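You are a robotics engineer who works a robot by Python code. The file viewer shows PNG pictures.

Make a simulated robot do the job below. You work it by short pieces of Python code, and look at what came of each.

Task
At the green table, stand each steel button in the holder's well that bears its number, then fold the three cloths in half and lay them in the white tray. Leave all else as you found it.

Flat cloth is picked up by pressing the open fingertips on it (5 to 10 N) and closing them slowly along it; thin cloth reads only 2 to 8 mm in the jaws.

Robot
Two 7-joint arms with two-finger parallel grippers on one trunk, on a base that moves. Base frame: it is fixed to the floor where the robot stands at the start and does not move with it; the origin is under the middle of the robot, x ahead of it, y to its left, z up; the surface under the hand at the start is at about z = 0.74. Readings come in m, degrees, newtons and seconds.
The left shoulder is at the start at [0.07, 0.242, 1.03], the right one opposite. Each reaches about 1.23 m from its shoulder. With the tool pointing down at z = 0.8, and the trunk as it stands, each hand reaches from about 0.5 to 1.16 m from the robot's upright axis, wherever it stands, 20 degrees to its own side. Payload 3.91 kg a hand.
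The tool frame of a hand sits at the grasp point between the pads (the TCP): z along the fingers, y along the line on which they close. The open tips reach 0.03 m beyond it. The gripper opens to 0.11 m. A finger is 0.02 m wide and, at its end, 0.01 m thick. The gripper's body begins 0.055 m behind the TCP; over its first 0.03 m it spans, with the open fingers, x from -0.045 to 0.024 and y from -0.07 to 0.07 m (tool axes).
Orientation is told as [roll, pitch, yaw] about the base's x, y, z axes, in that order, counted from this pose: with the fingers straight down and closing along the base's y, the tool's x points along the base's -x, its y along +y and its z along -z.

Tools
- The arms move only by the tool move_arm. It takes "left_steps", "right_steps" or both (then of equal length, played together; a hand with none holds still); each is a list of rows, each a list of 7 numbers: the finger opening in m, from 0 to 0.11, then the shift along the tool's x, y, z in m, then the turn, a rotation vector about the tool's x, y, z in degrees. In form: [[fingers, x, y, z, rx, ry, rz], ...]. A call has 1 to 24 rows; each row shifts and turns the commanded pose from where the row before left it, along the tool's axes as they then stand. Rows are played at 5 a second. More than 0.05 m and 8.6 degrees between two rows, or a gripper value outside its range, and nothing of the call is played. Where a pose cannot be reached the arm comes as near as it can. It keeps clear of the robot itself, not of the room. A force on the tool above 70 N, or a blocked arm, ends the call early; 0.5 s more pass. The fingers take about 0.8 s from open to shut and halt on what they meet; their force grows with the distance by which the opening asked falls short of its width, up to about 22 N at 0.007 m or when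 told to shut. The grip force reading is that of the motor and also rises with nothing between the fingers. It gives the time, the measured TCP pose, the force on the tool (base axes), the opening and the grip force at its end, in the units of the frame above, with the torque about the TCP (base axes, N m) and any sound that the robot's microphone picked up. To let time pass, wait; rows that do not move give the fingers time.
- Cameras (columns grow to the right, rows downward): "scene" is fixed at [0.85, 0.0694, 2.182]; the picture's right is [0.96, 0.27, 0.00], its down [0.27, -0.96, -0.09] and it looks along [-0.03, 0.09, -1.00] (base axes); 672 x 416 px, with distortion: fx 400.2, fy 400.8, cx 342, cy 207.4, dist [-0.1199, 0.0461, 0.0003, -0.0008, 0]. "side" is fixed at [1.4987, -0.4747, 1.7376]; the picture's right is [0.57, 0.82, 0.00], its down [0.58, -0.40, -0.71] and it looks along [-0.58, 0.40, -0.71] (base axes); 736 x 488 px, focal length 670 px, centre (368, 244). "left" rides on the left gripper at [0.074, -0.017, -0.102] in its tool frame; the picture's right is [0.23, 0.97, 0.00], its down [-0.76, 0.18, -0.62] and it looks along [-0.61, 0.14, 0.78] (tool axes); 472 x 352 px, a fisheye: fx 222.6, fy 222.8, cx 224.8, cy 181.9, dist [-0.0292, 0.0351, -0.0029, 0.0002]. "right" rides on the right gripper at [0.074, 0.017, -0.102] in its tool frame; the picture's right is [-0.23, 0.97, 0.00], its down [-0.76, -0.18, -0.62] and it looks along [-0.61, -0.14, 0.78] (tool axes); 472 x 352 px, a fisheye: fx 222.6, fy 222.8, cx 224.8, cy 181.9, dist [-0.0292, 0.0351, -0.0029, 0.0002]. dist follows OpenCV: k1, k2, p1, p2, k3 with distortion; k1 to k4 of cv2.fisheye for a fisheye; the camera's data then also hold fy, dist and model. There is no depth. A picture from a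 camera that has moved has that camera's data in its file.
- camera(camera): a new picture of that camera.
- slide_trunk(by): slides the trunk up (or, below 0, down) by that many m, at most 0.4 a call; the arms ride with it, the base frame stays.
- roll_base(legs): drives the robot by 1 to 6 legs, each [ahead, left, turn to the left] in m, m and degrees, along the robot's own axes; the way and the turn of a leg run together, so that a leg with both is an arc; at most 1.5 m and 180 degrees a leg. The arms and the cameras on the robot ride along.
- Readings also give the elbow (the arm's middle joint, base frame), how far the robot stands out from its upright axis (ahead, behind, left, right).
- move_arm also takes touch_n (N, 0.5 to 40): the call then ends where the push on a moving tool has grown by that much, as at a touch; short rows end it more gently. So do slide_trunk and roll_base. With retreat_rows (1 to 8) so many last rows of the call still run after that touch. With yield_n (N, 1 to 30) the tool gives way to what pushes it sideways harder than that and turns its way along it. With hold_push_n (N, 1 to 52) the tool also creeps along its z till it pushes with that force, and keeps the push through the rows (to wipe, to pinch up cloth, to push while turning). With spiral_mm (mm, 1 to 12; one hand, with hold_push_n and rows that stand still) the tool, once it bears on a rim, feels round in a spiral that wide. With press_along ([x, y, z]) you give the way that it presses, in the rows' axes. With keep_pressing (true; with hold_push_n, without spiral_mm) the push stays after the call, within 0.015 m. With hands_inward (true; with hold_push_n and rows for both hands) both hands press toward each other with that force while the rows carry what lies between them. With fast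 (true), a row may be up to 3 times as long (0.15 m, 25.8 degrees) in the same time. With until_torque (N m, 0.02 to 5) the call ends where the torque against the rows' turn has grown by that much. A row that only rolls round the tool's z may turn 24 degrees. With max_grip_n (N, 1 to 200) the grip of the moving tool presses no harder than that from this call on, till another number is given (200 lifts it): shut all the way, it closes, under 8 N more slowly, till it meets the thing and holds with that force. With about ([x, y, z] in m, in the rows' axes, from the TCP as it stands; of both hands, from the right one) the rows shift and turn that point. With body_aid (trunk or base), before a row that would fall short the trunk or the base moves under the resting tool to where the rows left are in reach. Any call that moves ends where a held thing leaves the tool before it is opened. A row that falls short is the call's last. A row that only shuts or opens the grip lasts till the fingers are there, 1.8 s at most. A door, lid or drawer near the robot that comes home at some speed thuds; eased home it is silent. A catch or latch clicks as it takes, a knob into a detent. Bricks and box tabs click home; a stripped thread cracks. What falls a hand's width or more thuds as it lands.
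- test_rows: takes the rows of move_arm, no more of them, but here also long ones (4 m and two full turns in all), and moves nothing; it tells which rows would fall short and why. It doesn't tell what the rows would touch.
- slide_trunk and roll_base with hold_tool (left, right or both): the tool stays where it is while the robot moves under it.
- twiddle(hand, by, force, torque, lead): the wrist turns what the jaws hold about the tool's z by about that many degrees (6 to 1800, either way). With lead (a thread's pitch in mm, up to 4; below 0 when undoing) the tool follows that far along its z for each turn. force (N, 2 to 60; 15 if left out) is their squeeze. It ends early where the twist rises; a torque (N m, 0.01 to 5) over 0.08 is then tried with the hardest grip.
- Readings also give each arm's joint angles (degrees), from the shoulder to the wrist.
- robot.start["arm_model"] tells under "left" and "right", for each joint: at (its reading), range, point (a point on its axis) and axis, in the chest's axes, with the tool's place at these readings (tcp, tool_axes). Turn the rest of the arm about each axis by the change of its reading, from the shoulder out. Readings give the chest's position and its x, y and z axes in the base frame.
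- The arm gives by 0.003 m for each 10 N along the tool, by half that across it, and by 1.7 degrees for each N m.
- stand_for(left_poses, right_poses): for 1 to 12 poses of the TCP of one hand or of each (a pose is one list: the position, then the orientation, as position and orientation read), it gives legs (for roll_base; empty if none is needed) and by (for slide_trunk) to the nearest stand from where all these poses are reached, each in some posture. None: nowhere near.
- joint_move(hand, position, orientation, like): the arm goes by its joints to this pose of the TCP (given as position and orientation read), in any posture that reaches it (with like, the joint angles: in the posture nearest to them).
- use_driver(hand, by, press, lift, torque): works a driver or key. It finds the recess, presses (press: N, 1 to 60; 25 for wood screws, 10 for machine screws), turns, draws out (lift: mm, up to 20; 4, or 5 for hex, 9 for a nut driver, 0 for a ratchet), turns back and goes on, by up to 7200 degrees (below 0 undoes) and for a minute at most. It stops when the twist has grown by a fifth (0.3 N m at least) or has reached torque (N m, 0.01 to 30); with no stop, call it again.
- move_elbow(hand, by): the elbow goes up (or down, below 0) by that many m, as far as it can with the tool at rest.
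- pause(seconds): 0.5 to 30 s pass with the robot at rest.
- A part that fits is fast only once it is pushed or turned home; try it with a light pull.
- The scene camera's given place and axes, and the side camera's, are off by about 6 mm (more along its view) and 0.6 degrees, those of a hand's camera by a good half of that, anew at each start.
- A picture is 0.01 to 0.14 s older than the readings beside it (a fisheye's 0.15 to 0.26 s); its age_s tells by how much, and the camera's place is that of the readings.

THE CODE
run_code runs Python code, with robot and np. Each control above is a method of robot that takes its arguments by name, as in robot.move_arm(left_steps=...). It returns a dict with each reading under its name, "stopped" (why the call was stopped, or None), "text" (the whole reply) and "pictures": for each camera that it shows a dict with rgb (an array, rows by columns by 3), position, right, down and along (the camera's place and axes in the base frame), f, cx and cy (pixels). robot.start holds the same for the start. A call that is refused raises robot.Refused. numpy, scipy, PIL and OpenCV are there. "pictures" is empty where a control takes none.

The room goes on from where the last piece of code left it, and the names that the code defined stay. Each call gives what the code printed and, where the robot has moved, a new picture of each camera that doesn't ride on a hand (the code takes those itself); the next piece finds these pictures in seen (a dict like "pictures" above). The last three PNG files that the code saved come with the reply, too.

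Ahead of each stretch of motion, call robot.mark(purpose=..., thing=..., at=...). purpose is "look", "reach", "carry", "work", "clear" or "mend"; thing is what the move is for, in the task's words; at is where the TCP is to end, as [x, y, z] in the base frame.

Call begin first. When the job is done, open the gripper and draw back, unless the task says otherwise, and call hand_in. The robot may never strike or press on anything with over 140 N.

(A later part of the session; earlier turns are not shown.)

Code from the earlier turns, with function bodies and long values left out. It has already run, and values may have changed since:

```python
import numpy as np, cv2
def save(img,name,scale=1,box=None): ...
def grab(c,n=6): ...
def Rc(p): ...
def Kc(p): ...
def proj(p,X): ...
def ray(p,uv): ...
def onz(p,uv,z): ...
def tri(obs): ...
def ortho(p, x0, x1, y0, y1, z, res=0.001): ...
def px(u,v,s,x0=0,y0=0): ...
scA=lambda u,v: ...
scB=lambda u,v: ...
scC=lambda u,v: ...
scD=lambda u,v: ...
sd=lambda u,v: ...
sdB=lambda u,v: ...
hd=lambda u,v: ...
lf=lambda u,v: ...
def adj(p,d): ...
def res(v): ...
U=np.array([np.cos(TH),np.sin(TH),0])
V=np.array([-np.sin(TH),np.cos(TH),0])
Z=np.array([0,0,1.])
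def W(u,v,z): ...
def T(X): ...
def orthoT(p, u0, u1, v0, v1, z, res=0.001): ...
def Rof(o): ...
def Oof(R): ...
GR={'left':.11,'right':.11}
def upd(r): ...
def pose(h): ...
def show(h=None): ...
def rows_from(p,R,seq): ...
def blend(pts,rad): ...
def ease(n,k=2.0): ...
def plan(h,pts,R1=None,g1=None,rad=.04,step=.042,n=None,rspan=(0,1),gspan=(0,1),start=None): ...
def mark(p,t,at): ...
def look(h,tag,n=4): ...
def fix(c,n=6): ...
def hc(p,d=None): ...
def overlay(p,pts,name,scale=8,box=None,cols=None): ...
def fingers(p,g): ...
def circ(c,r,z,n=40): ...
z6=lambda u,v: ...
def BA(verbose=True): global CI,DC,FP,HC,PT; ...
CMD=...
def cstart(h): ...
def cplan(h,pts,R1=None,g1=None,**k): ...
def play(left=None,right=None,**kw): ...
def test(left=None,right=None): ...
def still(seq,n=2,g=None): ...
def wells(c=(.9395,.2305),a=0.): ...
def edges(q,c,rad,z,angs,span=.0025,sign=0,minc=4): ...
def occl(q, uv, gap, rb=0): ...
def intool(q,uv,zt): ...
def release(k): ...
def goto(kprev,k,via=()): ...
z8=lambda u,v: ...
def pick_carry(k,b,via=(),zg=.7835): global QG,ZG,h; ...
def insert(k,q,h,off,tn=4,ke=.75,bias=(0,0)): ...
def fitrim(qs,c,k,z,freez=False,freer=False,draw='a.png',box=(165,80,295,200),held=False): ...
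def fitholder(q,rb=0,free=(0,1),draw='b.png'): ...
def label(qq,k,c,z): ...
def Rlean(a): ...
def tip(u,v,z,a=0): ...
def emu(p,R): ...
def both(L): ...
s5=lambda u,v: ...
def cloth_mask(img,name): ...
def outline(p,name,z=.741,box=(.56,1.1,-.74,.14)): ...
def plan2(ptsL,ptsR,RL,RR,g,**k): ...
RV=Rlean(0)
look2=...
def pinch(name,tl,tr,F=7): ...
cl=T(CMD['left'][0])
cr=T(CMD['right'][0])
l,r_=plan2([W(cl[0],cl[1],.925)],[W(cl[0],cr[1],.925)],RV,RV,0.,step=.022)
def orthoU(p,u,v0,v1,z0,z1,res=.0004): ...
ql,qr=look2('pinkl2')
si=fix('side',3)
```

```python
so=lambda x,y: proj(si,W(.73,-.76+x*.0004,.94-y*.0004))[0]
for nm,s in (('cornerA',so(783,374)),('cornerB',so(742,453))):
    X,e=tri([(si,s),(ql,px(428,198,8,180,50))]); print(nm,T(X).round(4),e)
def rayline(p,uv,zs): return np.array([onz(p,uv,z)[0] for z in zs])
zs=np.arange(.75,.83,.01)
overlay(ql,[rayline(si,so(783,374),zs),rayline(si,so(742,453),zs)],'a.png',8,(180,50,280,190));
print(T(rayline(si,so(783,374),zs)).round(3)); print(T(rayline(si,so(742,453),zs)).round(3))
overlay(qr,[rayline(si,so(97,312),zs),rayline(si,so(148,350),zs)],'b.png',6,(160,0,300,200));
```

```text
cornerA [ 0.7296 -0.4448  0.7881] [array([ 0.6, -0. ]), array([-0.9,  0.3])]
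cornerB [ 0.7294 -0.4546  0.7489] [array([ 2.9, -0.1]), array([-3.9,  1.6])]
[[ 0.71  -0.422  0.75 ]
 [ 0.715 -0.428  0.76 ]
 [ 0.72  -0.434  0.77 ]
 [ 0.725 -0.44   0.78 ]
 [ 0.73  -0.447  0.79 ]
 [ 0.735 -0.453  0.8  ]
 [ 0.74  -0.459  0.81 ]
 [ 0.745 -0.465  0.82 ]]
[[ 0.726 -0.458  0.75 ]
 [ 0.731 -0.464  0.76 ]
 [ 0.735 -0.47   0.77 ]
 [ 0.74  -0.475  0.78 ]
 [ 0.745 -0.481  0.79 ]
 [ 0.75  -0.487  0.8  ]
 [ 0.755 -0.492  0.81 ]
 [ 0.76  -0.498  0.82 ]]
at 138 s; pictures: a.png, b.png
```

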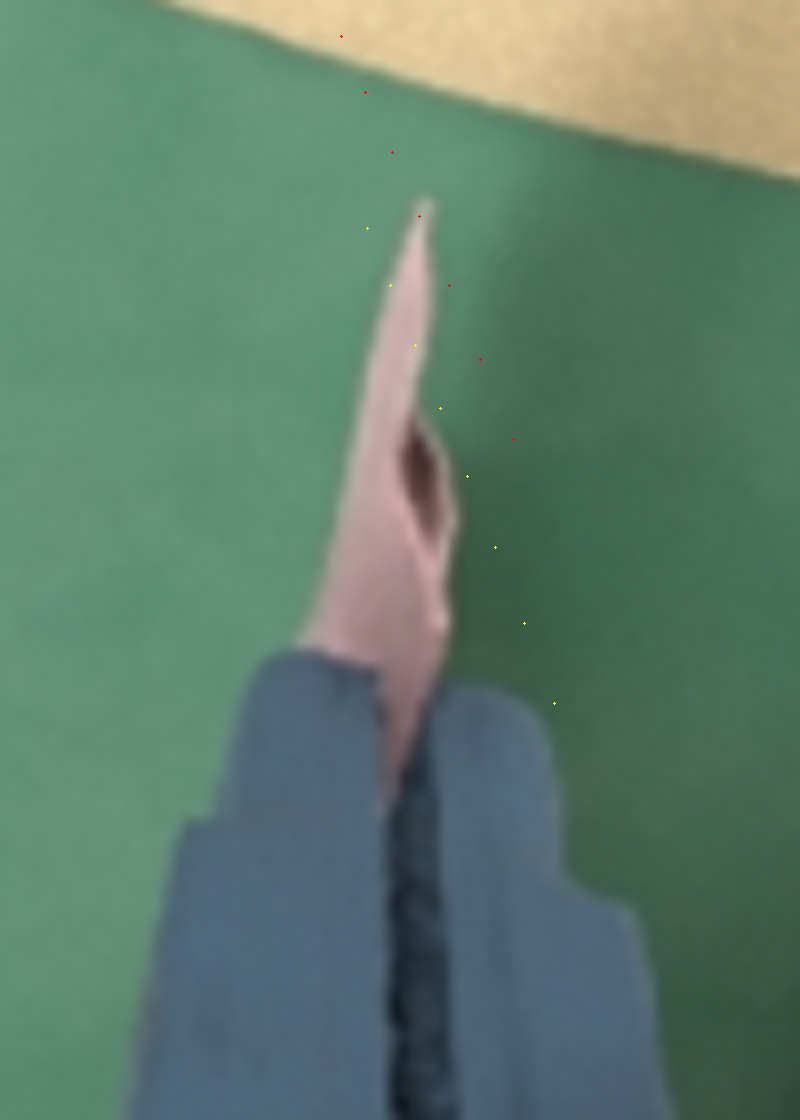

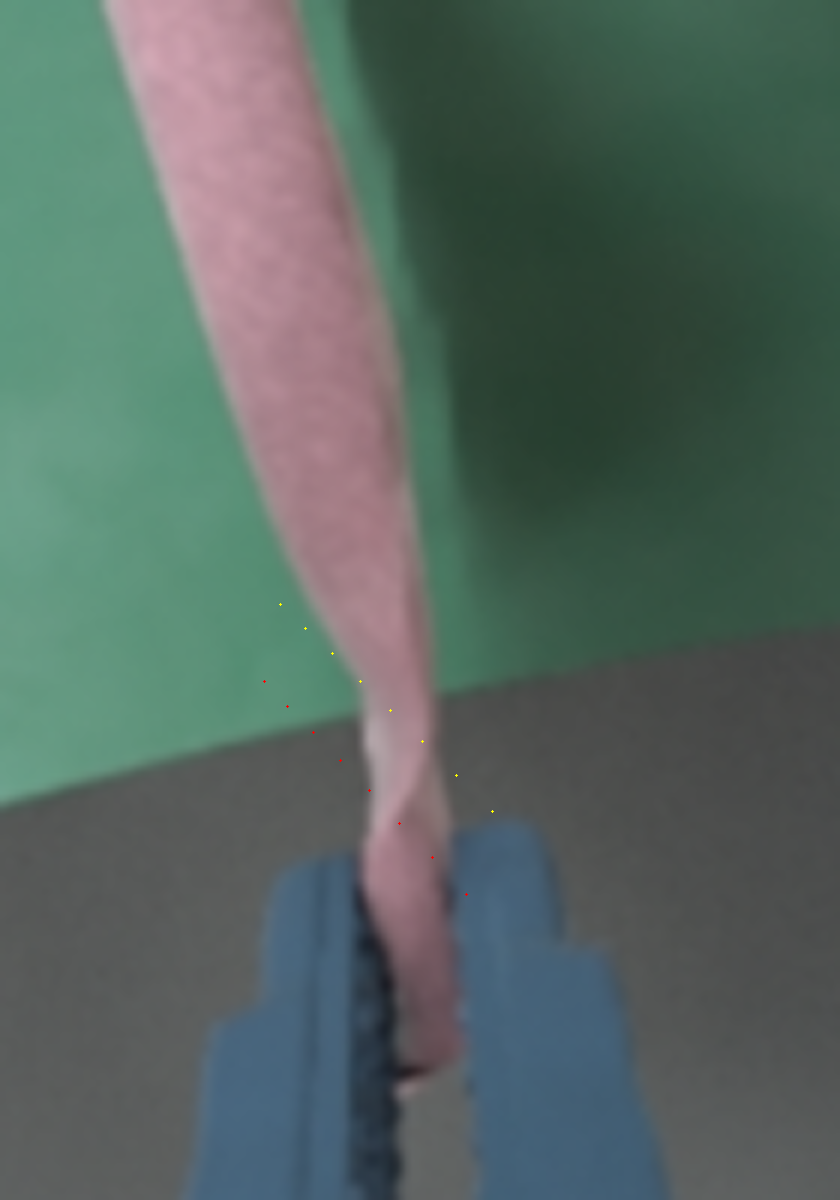

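```python
def tipof(h_):
    p_,R_=CMD[h_]; t=T(p_+.03*R_[:,2]); zt=T(R_[:,2]); return t,np.degrees(np.arctan2(zt[0],-zt[2]))
def tplan(h_,pts,a1,g1=None,n=None,rad=.04,step=.035,aspan=(0,1),gspan=(0,1)):
    # path of the fingertips (table coordinates), with the lean changing on the way
    t0,a0=tipof(h_); R1=Rlean(a1)
    s=plan(h_,[W(*p_) for p_ in pts],R1,g1,rad=rad,step=step,n=n,rspan=aspan,gspan=gspan,start=(W(*t0),CMD[h_][1],GR[h_]))
    return [(p_-.03*R_[:,2],R_,g_) for p_,R_,g_ in s]
def tplan2(pl,pr,a1,gl=None,gr=None,**k):
    n=k.pop('n',None) or max(len(tplan('left',pl,a1,gl,**k)),len(tplan('right',pr,a1,gr,**k)))
    return tplan('left',pl,a1,gl,n=n,**k),tplan('right',pr,a1,gr,n=n,**k)
def tips():
    for h_ in('left','right'):
        p_,R_=pose(h_); print(h_,'tip',T(p_+.03*R_[:,2]).round(4))
mark('carry','pink cloth',tip(.918,-.454,.751,10)[0])
VL,VR=-.454,-.6625
l,r_=tplan2([(.79,-.47,.922),(.99,VL,.922),(1.042,VL,.908)],[(.79,-.6785,.910),(.99,VR,.910),(1.042,VR,.896)],27,step=.028,aspan=(.05,.8))
print(len(l),test(l,r_)); play(still(l,3),still(r_,3)); show(); tips()
upd(robot.pause(seconds=.6))
ql,qr=look2('pinkt'); si=fix('side',3)
save(ql['rgb'],'a.png',3); save(qr['rgb'],'b.png',3); save(si['rgb'],'c.png',4,(290,200,590,488))
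```

```text
14 every row is in reach
left T [ 1.0287 -0.4536  0.9319] o [27.0, -0.2, -67.4] gap 0.0024 gf 21.8 F [-0.9, 0.3, -0.7] tq [-0.02, -0.13, -0.06] el [0.664, 0.278, 1.06]
right T [ 1.028  -0.6616  0.9205] o [27.1, -0.4, -67.6] gap 0.009 gf 20.6 F [0.0, -0.3, -0.6] tq [0.05, -0.04, 0.03] el [0.896, -0.701, 1.077]
  t 141.9 stopped None
left tip [ 1.0423 -0.4537  0.9052]
right tip [ 1.0417 -0.6618  0.8938]
at 143 s; pictures: scene, side, a.png, b.png, c.png
```

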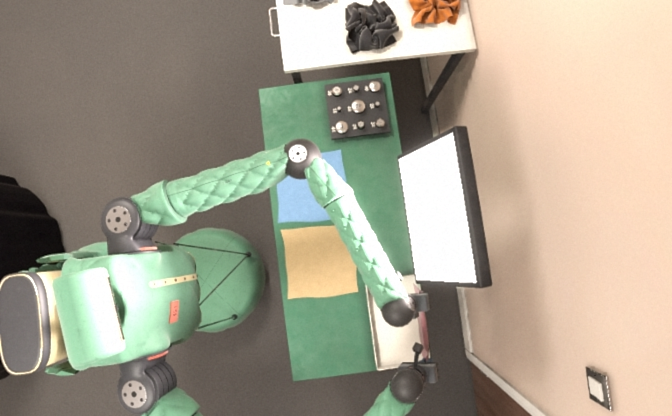

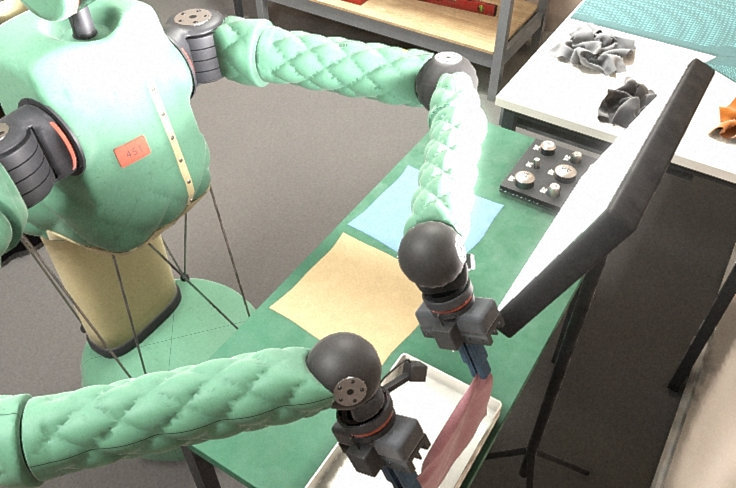

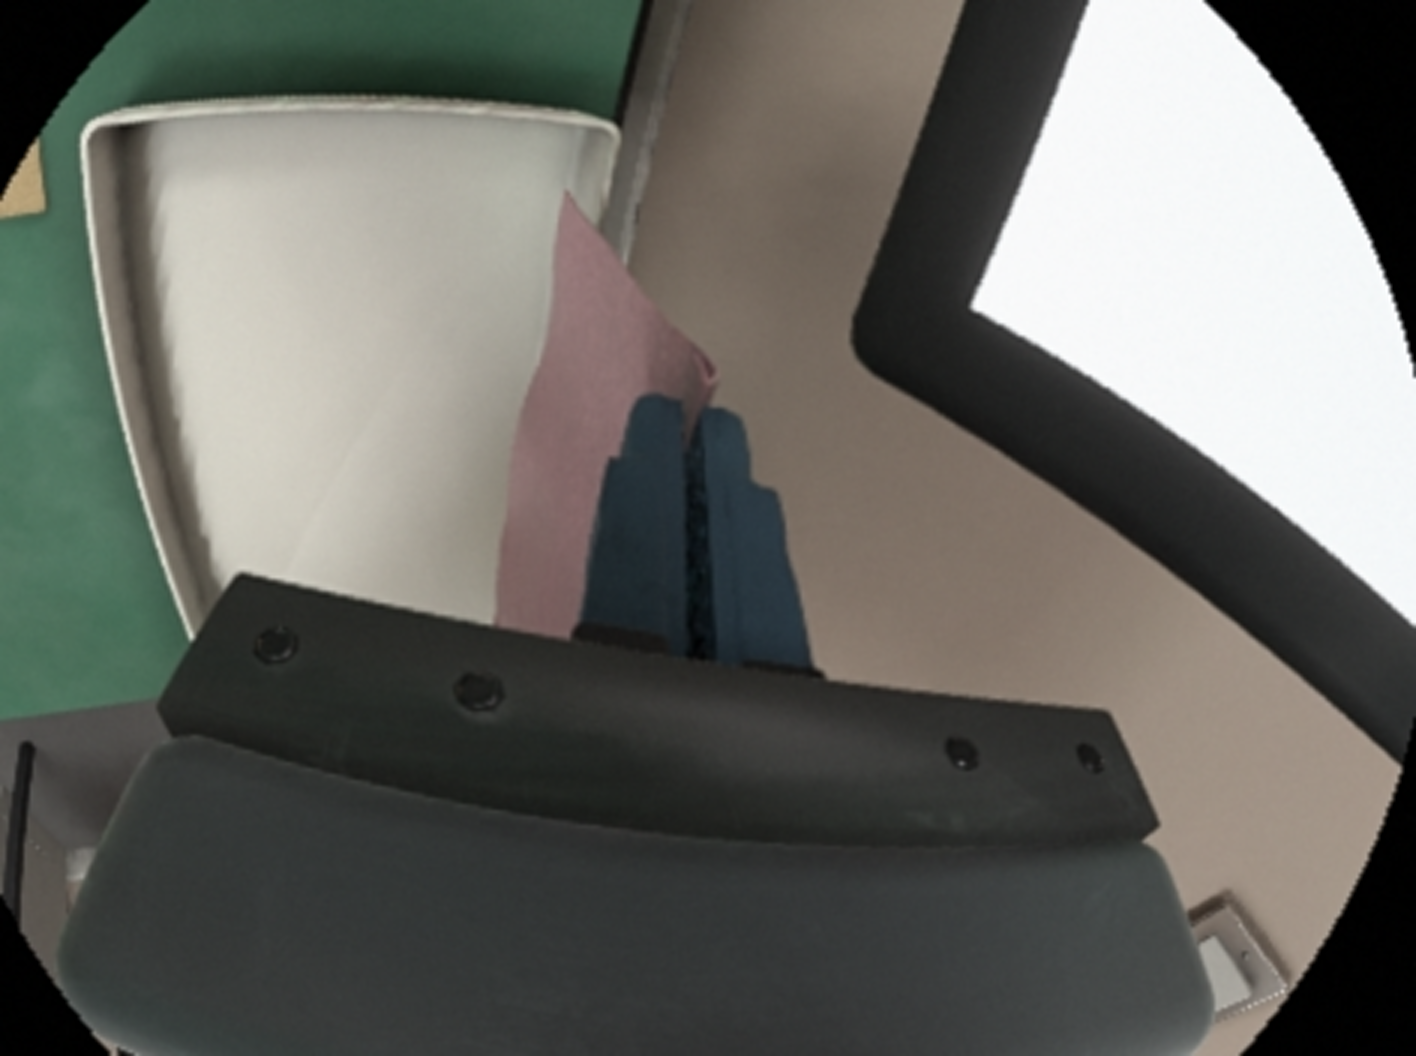

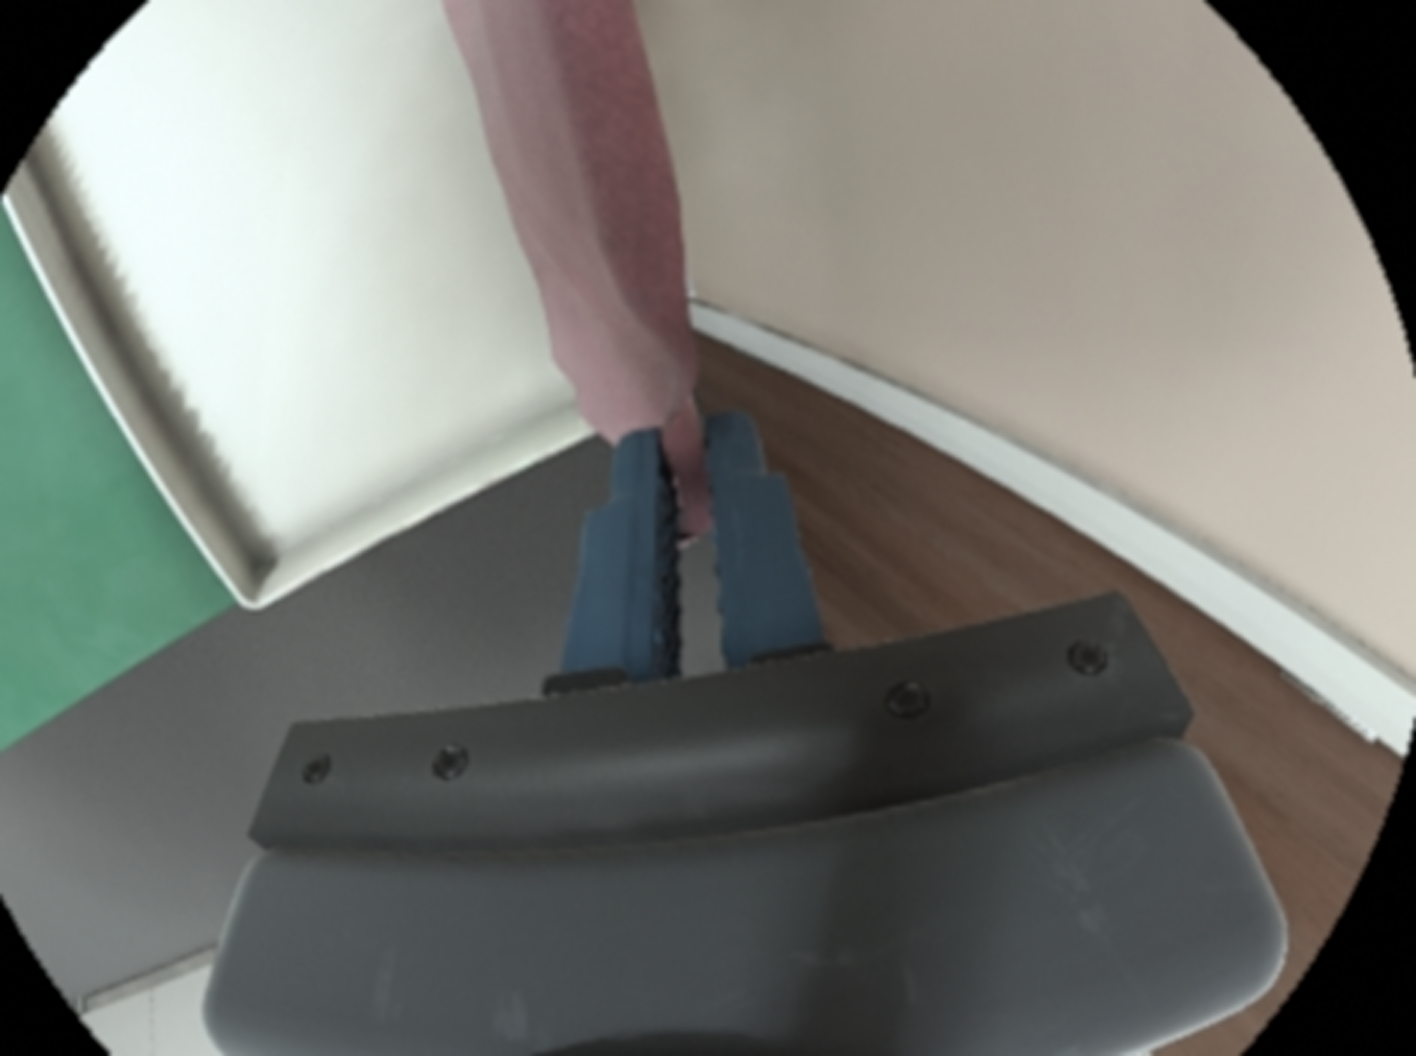

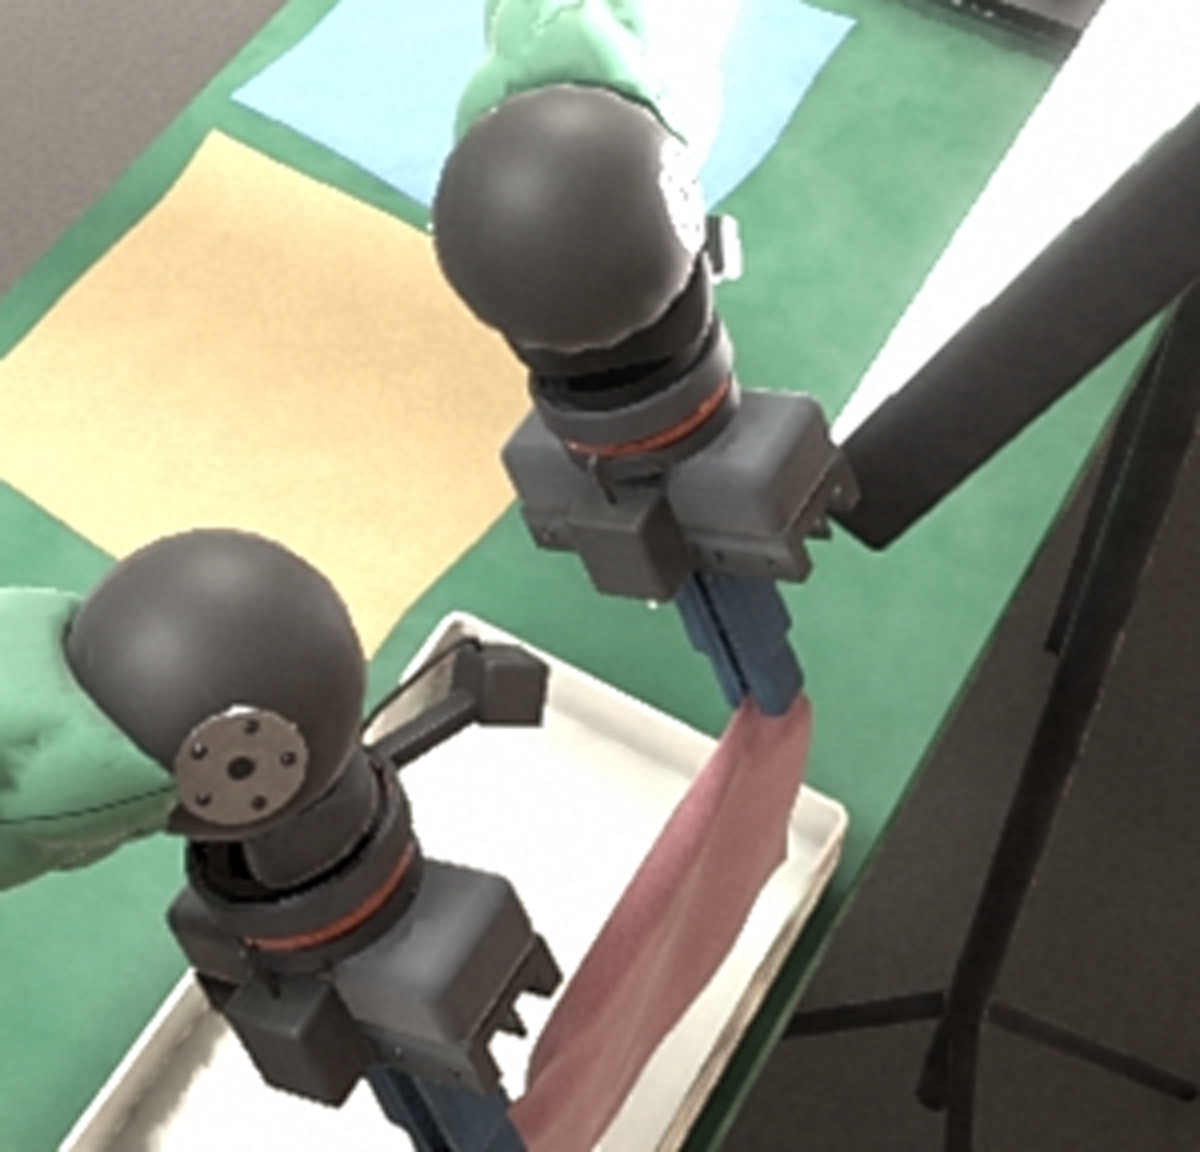

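```python
p3=lambda u,v:px(u,v,3)
print('near corner',T(onz(ql,p3(567,190),.80)).round(4),'hem mid',T(onz(ql,[p3(545,345),p3(513,450),p3(497,620)],.80)).round(4))
print('rim centre line',T(onz(ql,[p3(90,126),p3(611,124),p3(92,260),p3(150,520),p3(605,205)],.7715)).round(4))
print('right cam',T(onz(qr,[p3(252,603),p3(10,210),p3(590,435)],.7715)).round(4),T(onz(qr,[p3(552,355),p3(445,0)],.80)).round(4))
X,e=tri([(ql,p3(856,345)),(CI['side'],sd(1018,673))]); print('lamp back corner',T(X),e)
```

```text
near corner [[ 1.0441 -0.4202  0.8   ]] hem mid [[ 1.0462 -0.4787  0.8   ]
 [ 1.0392 -0.5242  0.8   ]
 [ 1.0392 -0.6224  0.8   ]]
rim centre line [[ 0.8837 -0.3999  0.7715]
 [ 1.0663 -0.3974  0.7715]
 [ 0.8802 -0.4454  0.7715]
 [ 0.8813 -0.5584  0.7715]
 [ 1.0711 -0.43    0.7715]]
right cam [[ 0.8863 -0.7046  0.7715]
 [ 0.882  -0.5232  0.7715]
 [ 1.0481 -0.7074  0.7715]] [[ 1.0384 -0.6579  0.8   ]
 [ 1.0416 -0.5303  0.8   ]]
lamp back corner [ 1.05098021 -0.40807988  0.94216091] [array([11.7, -4.5]), array([-4. ,  1.9])]
at 143 s; pictures: none, as the robot has not moved
```

```python
l,r_=tplan2([(1.051,VL,.886),(1.045,VL,.869),(1.032,VL,.849),(.940,VL,.766),(.918,VL,.752)],
            [(1.051,VR,.874),(1.045,VR,.857),(1.032,VR,.838),(.950,VR,.765),(.928,VR,.753)],10,n=17,rad=.012,aspan=(.4,1))
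print(len(l),test(l,r_)); play(still(l,2),still(r_,2)); show(); tips()
ql,qr=look2('pinkd'); si=fix('side',3)
save(ql['rgb'],'a.png',3); save(qr['rgb'],'b.png',3); save(si['rgb'],'c.png',5,(290,300,530,488))
```

```text
17 every row is in reach
left T [ 0.9132 -0.4539  0.7788] o [10.1, 0.0, -67.4] gap 0.0024 gf 21.6 F [0.5, 0.3, -0.2] tq [-0.03, 0.02, 0.0] el [0.647, 0.295, 0.965]
right T [ 0.9228 -0.6625  0.7805] o [10.2, -0.6, -67.4] gap 0.0091 gf 20.4 F [0.1, -0.1, -0.4] tq [0.03, -0.02, 0.01] el [0.882, -0.733, 1.033]
  t 146.5 stopped None
left tip [ 0.9185 -0.4539  0.7493]
right tip [ 0.9281 -0.6628  0.751 ]
at 147 s; pictures: scene, side, a.png, b.png, c.png
```

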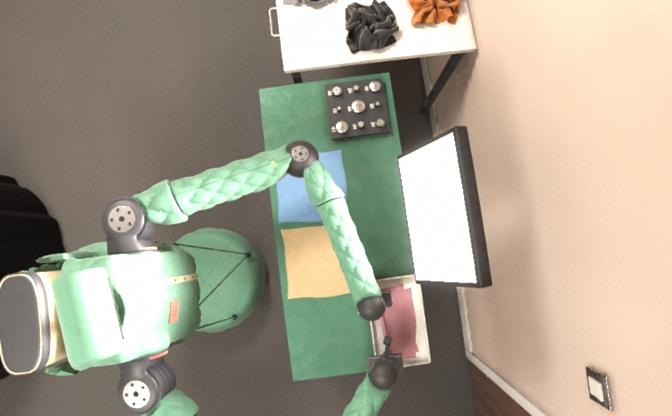

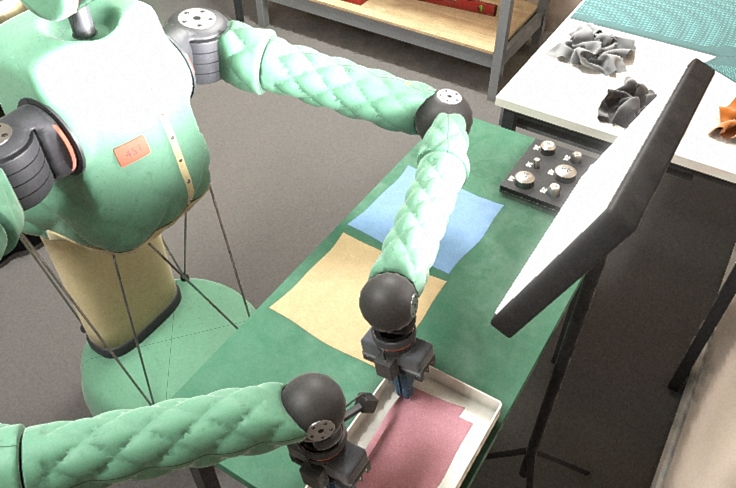

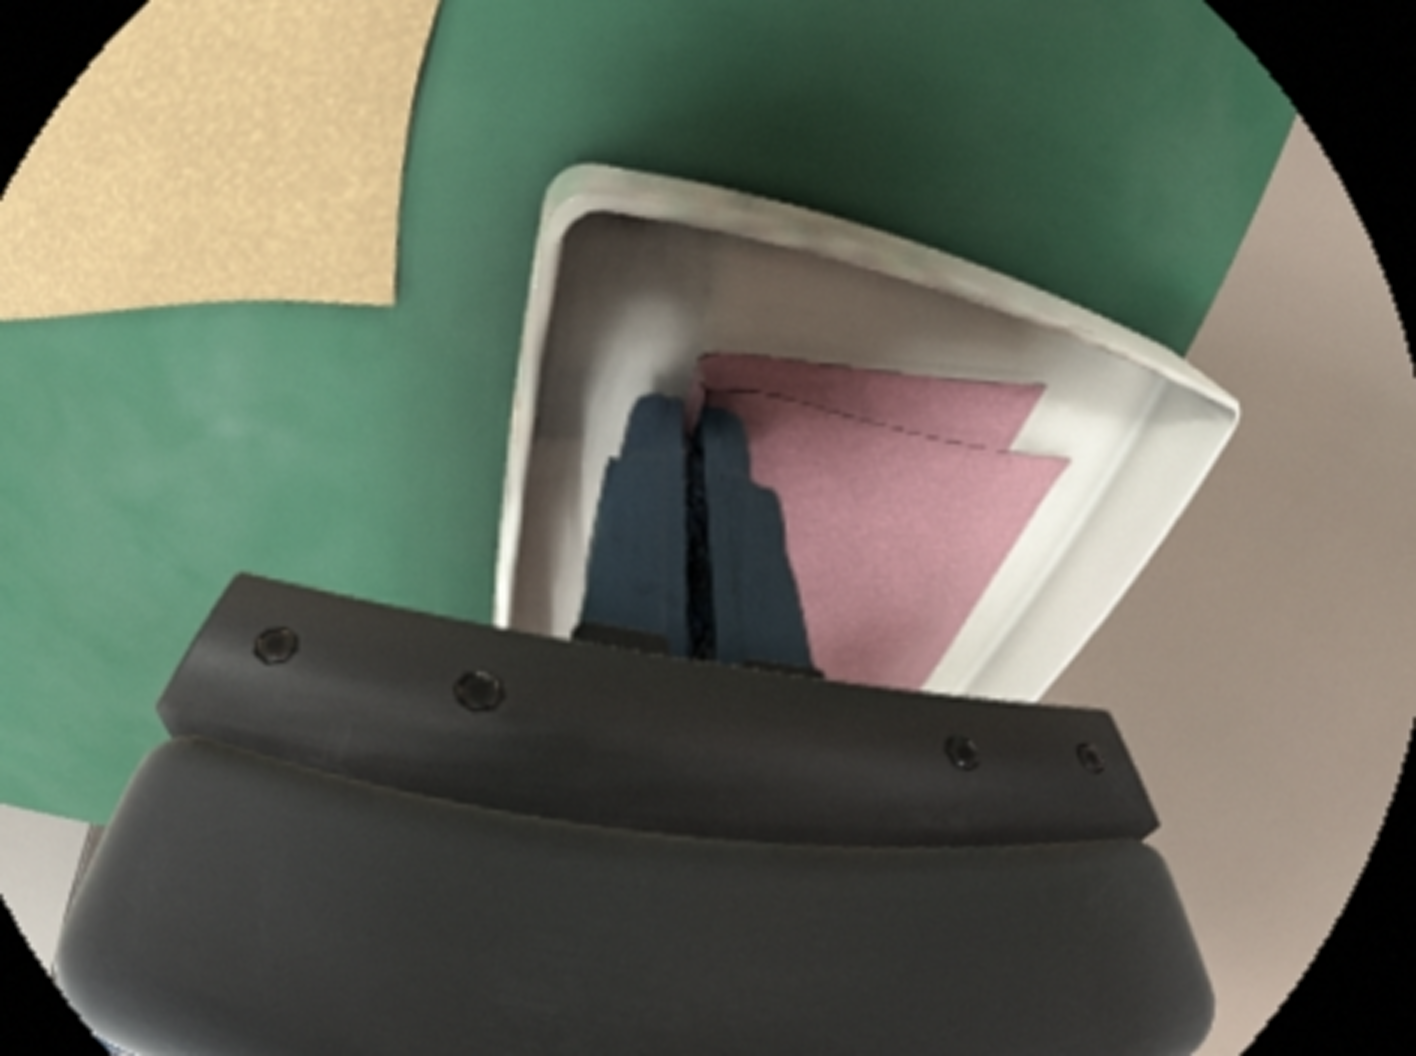

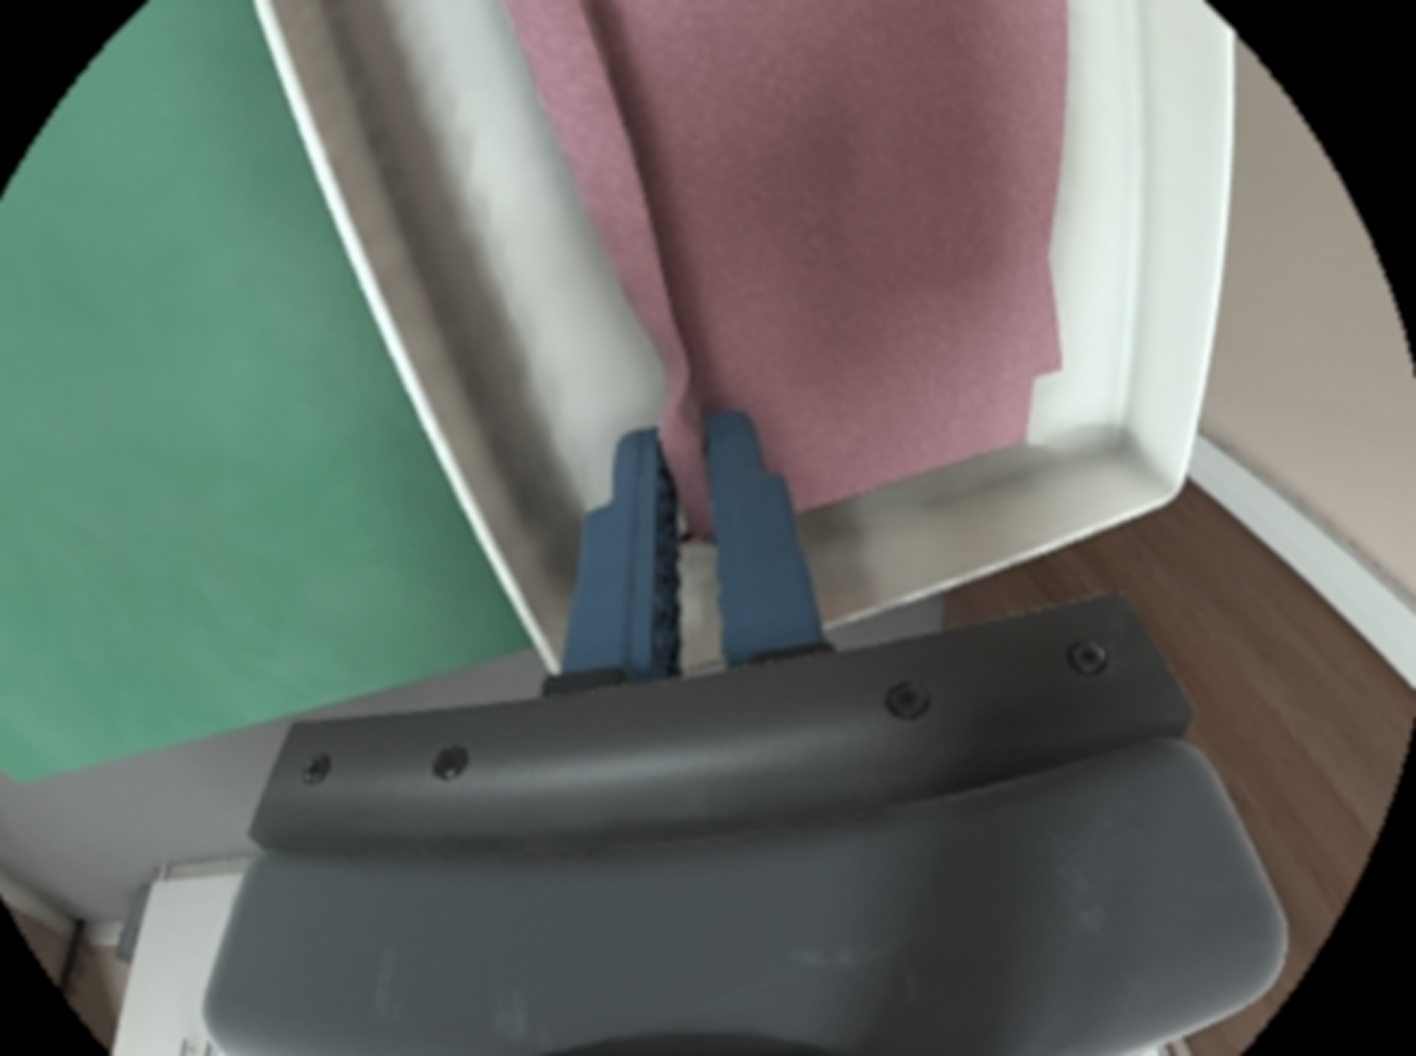

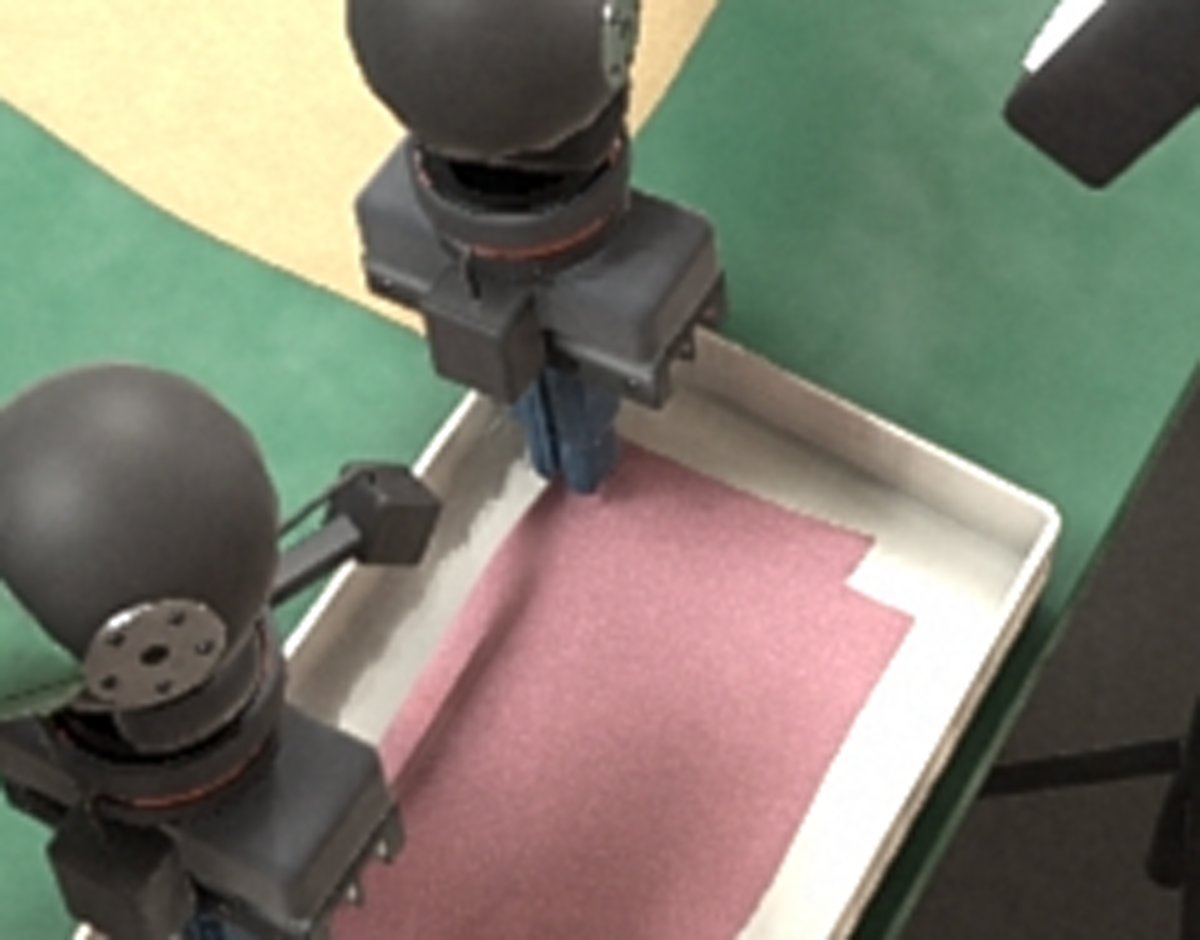

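```python
A=T(onz(ql,[p3(1046,384),p3(1072,458)],.746)); B=T(onz(qr,[p3(1028,442),p3(1062,370)],.746)); print(A.round(4),B.round(4)); print(A[1]-A[0],B[1]-B[0])
a=orthoT(ql,.87,1.08,-.56,-.39,.746,.0003); b=orthoT(qr,.87,1.08,-.72,-.55,.746,.0003); save(np.hstack([a,b]),'a.png')
```

```text
[[ 1.0159 -0.4206  0.746 ]
 [ 1.0426 -0.4409  0.746 ]] [[ 1.0285 -0.691   0.746 ]
 [ 1.0399 -0.6697  0.746 ]]
[ 0.02675075 -0.02028551  0.        ] [0.01139319 0.0213196  0.        ]
at 147 s; pictures: a.png
```

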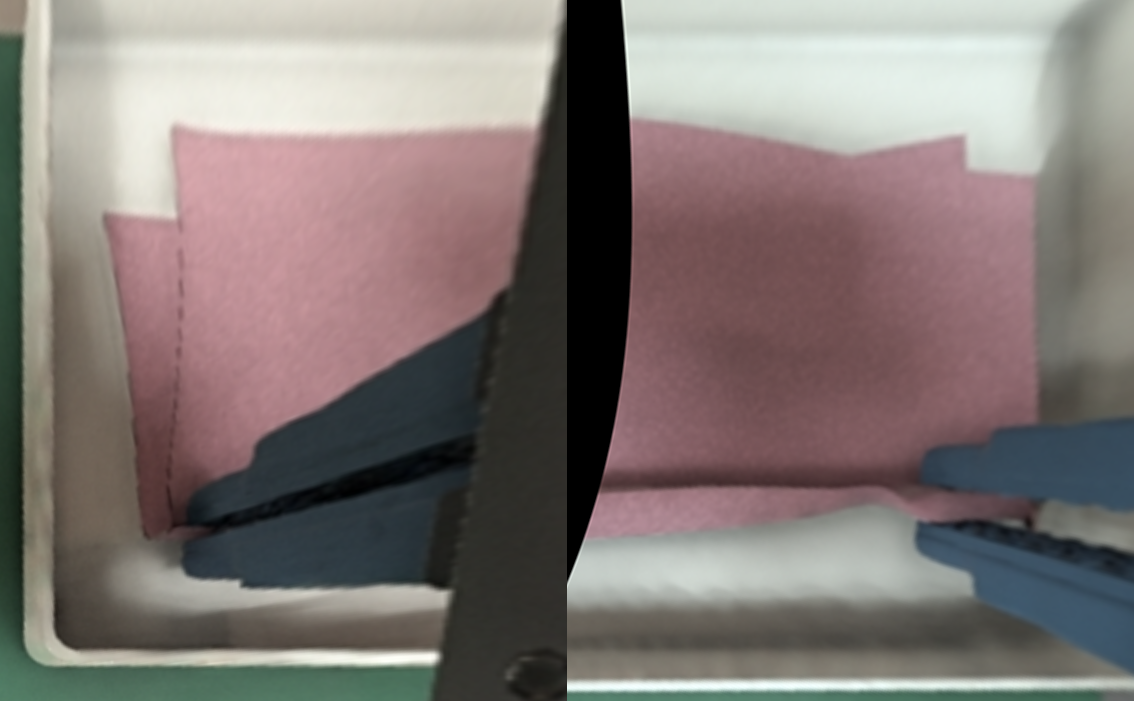

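```python
mark('mend','pink cloth',tip(.930,-.456,.748,10)[0])
c,R=CMD['left']; play([(c,R,.014)],None)
s=tplan('left',[(.917,VL,.772),(.957,-.461,.770),(.957,-.461,.756)],10,0.,rad=.012,step=.016,gspan=(.45,.5))
print(len(s)); play(still(s,2),None); show('left'); tips()
ql,qr=look2('pinkm'); save(ql['rgb'],'a.png',4,(120,40,420,240))
A=T(onz(ql,[p3(1046,384)],.746))
save(orthoT(ql,.87,1.08,-.56,-.39,.746,.0003),'b.png')
```

```text
6
left T [ 0.9519 -0.462   0.7847] o [10.1, 0.1, -67.5] gap 0.0019 gf 21.9 F [0.1, -0.5, 3.2] tq [0.0, -0.07, -0.02] el [0.66, 0.278, 0.973]
  t 153.4 stopped None
left tip [ 0.9571 -0.4619  0.7552]
right tip [ 0.9281 -0.6629  0.7512]
at 153 s; pictures: scene, side, a.png, b.png
```

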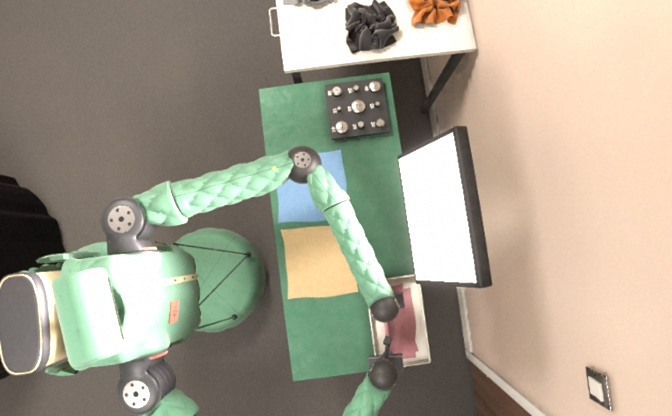

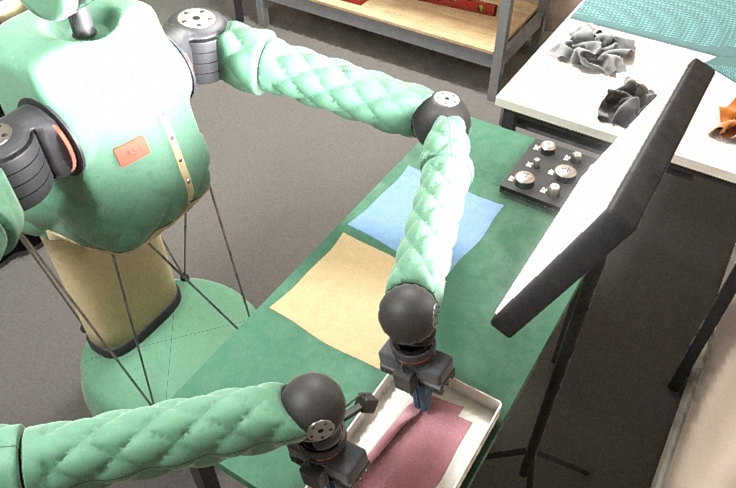

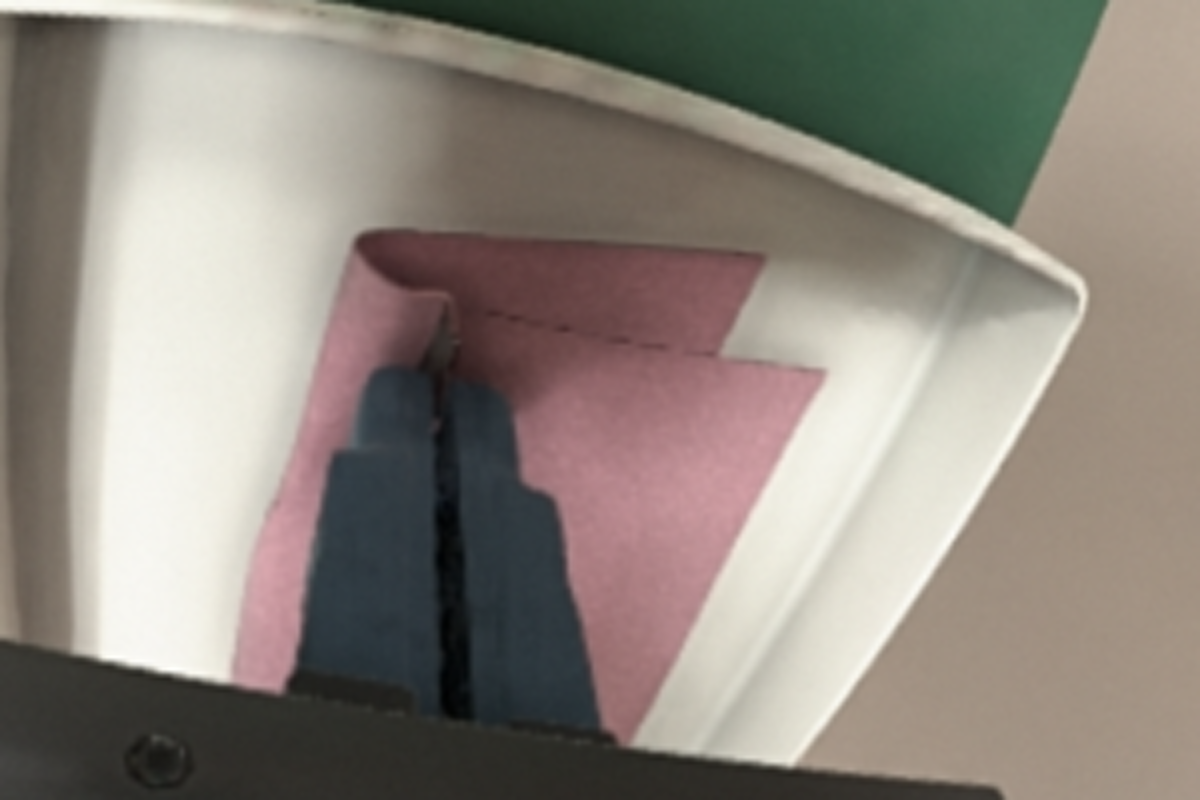

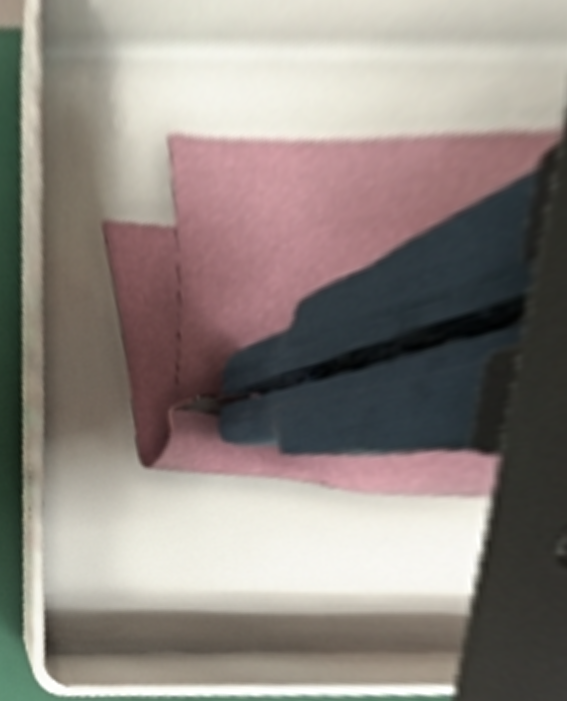

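```python
s=tplan('left',[(.950,-.460,.762),(.925,-.455,.758),(.918,VL,.753)],10,0.,rad=.01,step=.012)
play(s,None); show('left')
p_,R_=tip(.921,VL,.753,10)
play([(p_,R_,.024)]*3,None); show('left'); tips()
ql,qr=look2('pinkm2'); save(ql['rgb'],'a.png',4,(120,40,420,240))
```

```text
left T [ 0.9129 -0.4551  0.7818] o [10.2, 0.0, -67.4] gap 0.0019 gf 22.1 F [0.7, -1.1, 4.9] tq [-0.04, -0.16, -0.02] el [0.648, 0.294, 0.966]
  t 154.9 stopped None
left T [ 0.9158 -0.454   0.7802] o [10.2, 0.1, -67.4] gap 0.0239 gf 0.0 F [-0.5, 0.4, -0.6] tq [-0.04, -0.08, -0.01] el [0.648, 0.294, 0.966]
  t 155.8 stopped None
left tip [ 0.9212 -0.454   0.7507]
right tip [ 0.9281 -0.6629  0.7513]
at 156 s; pictures: scene, side, a.png
```

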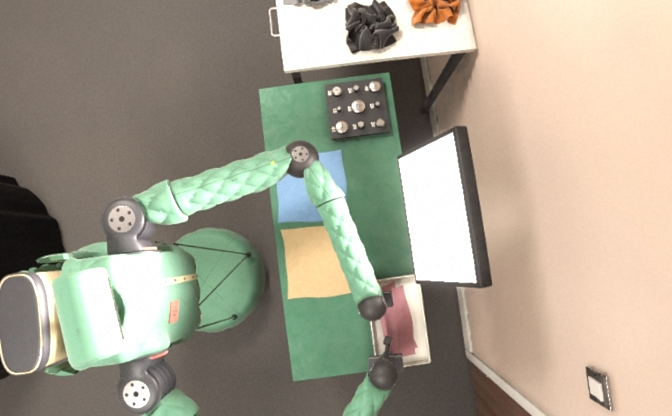

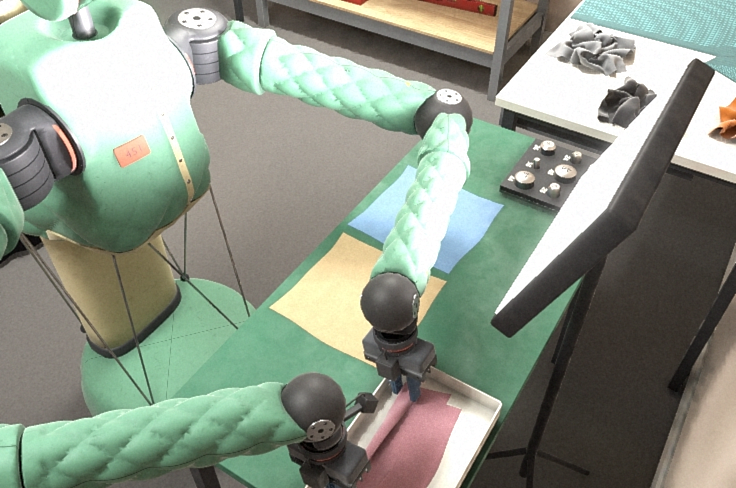

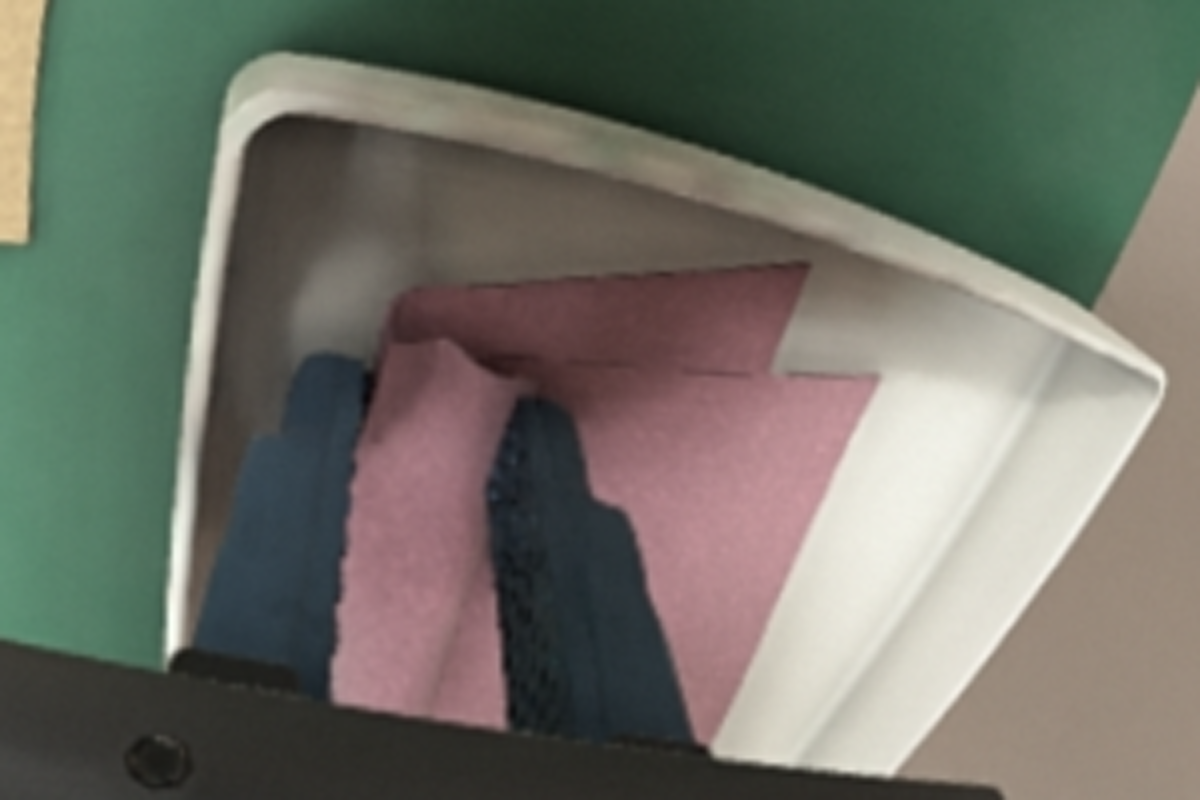

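```python
p4=lambda u,v:px(u,v,4,120,40)
A=T(onz(ql,[p4(810,262),p4(881,375)],.746)); print(A.round(4),A[1]-A[0])
si=fix('side',6); ql,qr=look2('pinkm3')
save(ql['rgb'],'a.png',12,(185,95,285,190)); save(qr['rgb'],'b.png',3,(80,0,420,240)); save(si['rgb'],'c.png',8,(340,360,490,488))
```

```text
[[ 0.9841 -0.4103  0.746 ]
 [ 1.0139 -0.4284  0.746 ]] [ 0.02979098 -0.01804012  0.        ]
at 156 s; pictures: a.png, b.png, c.png
```

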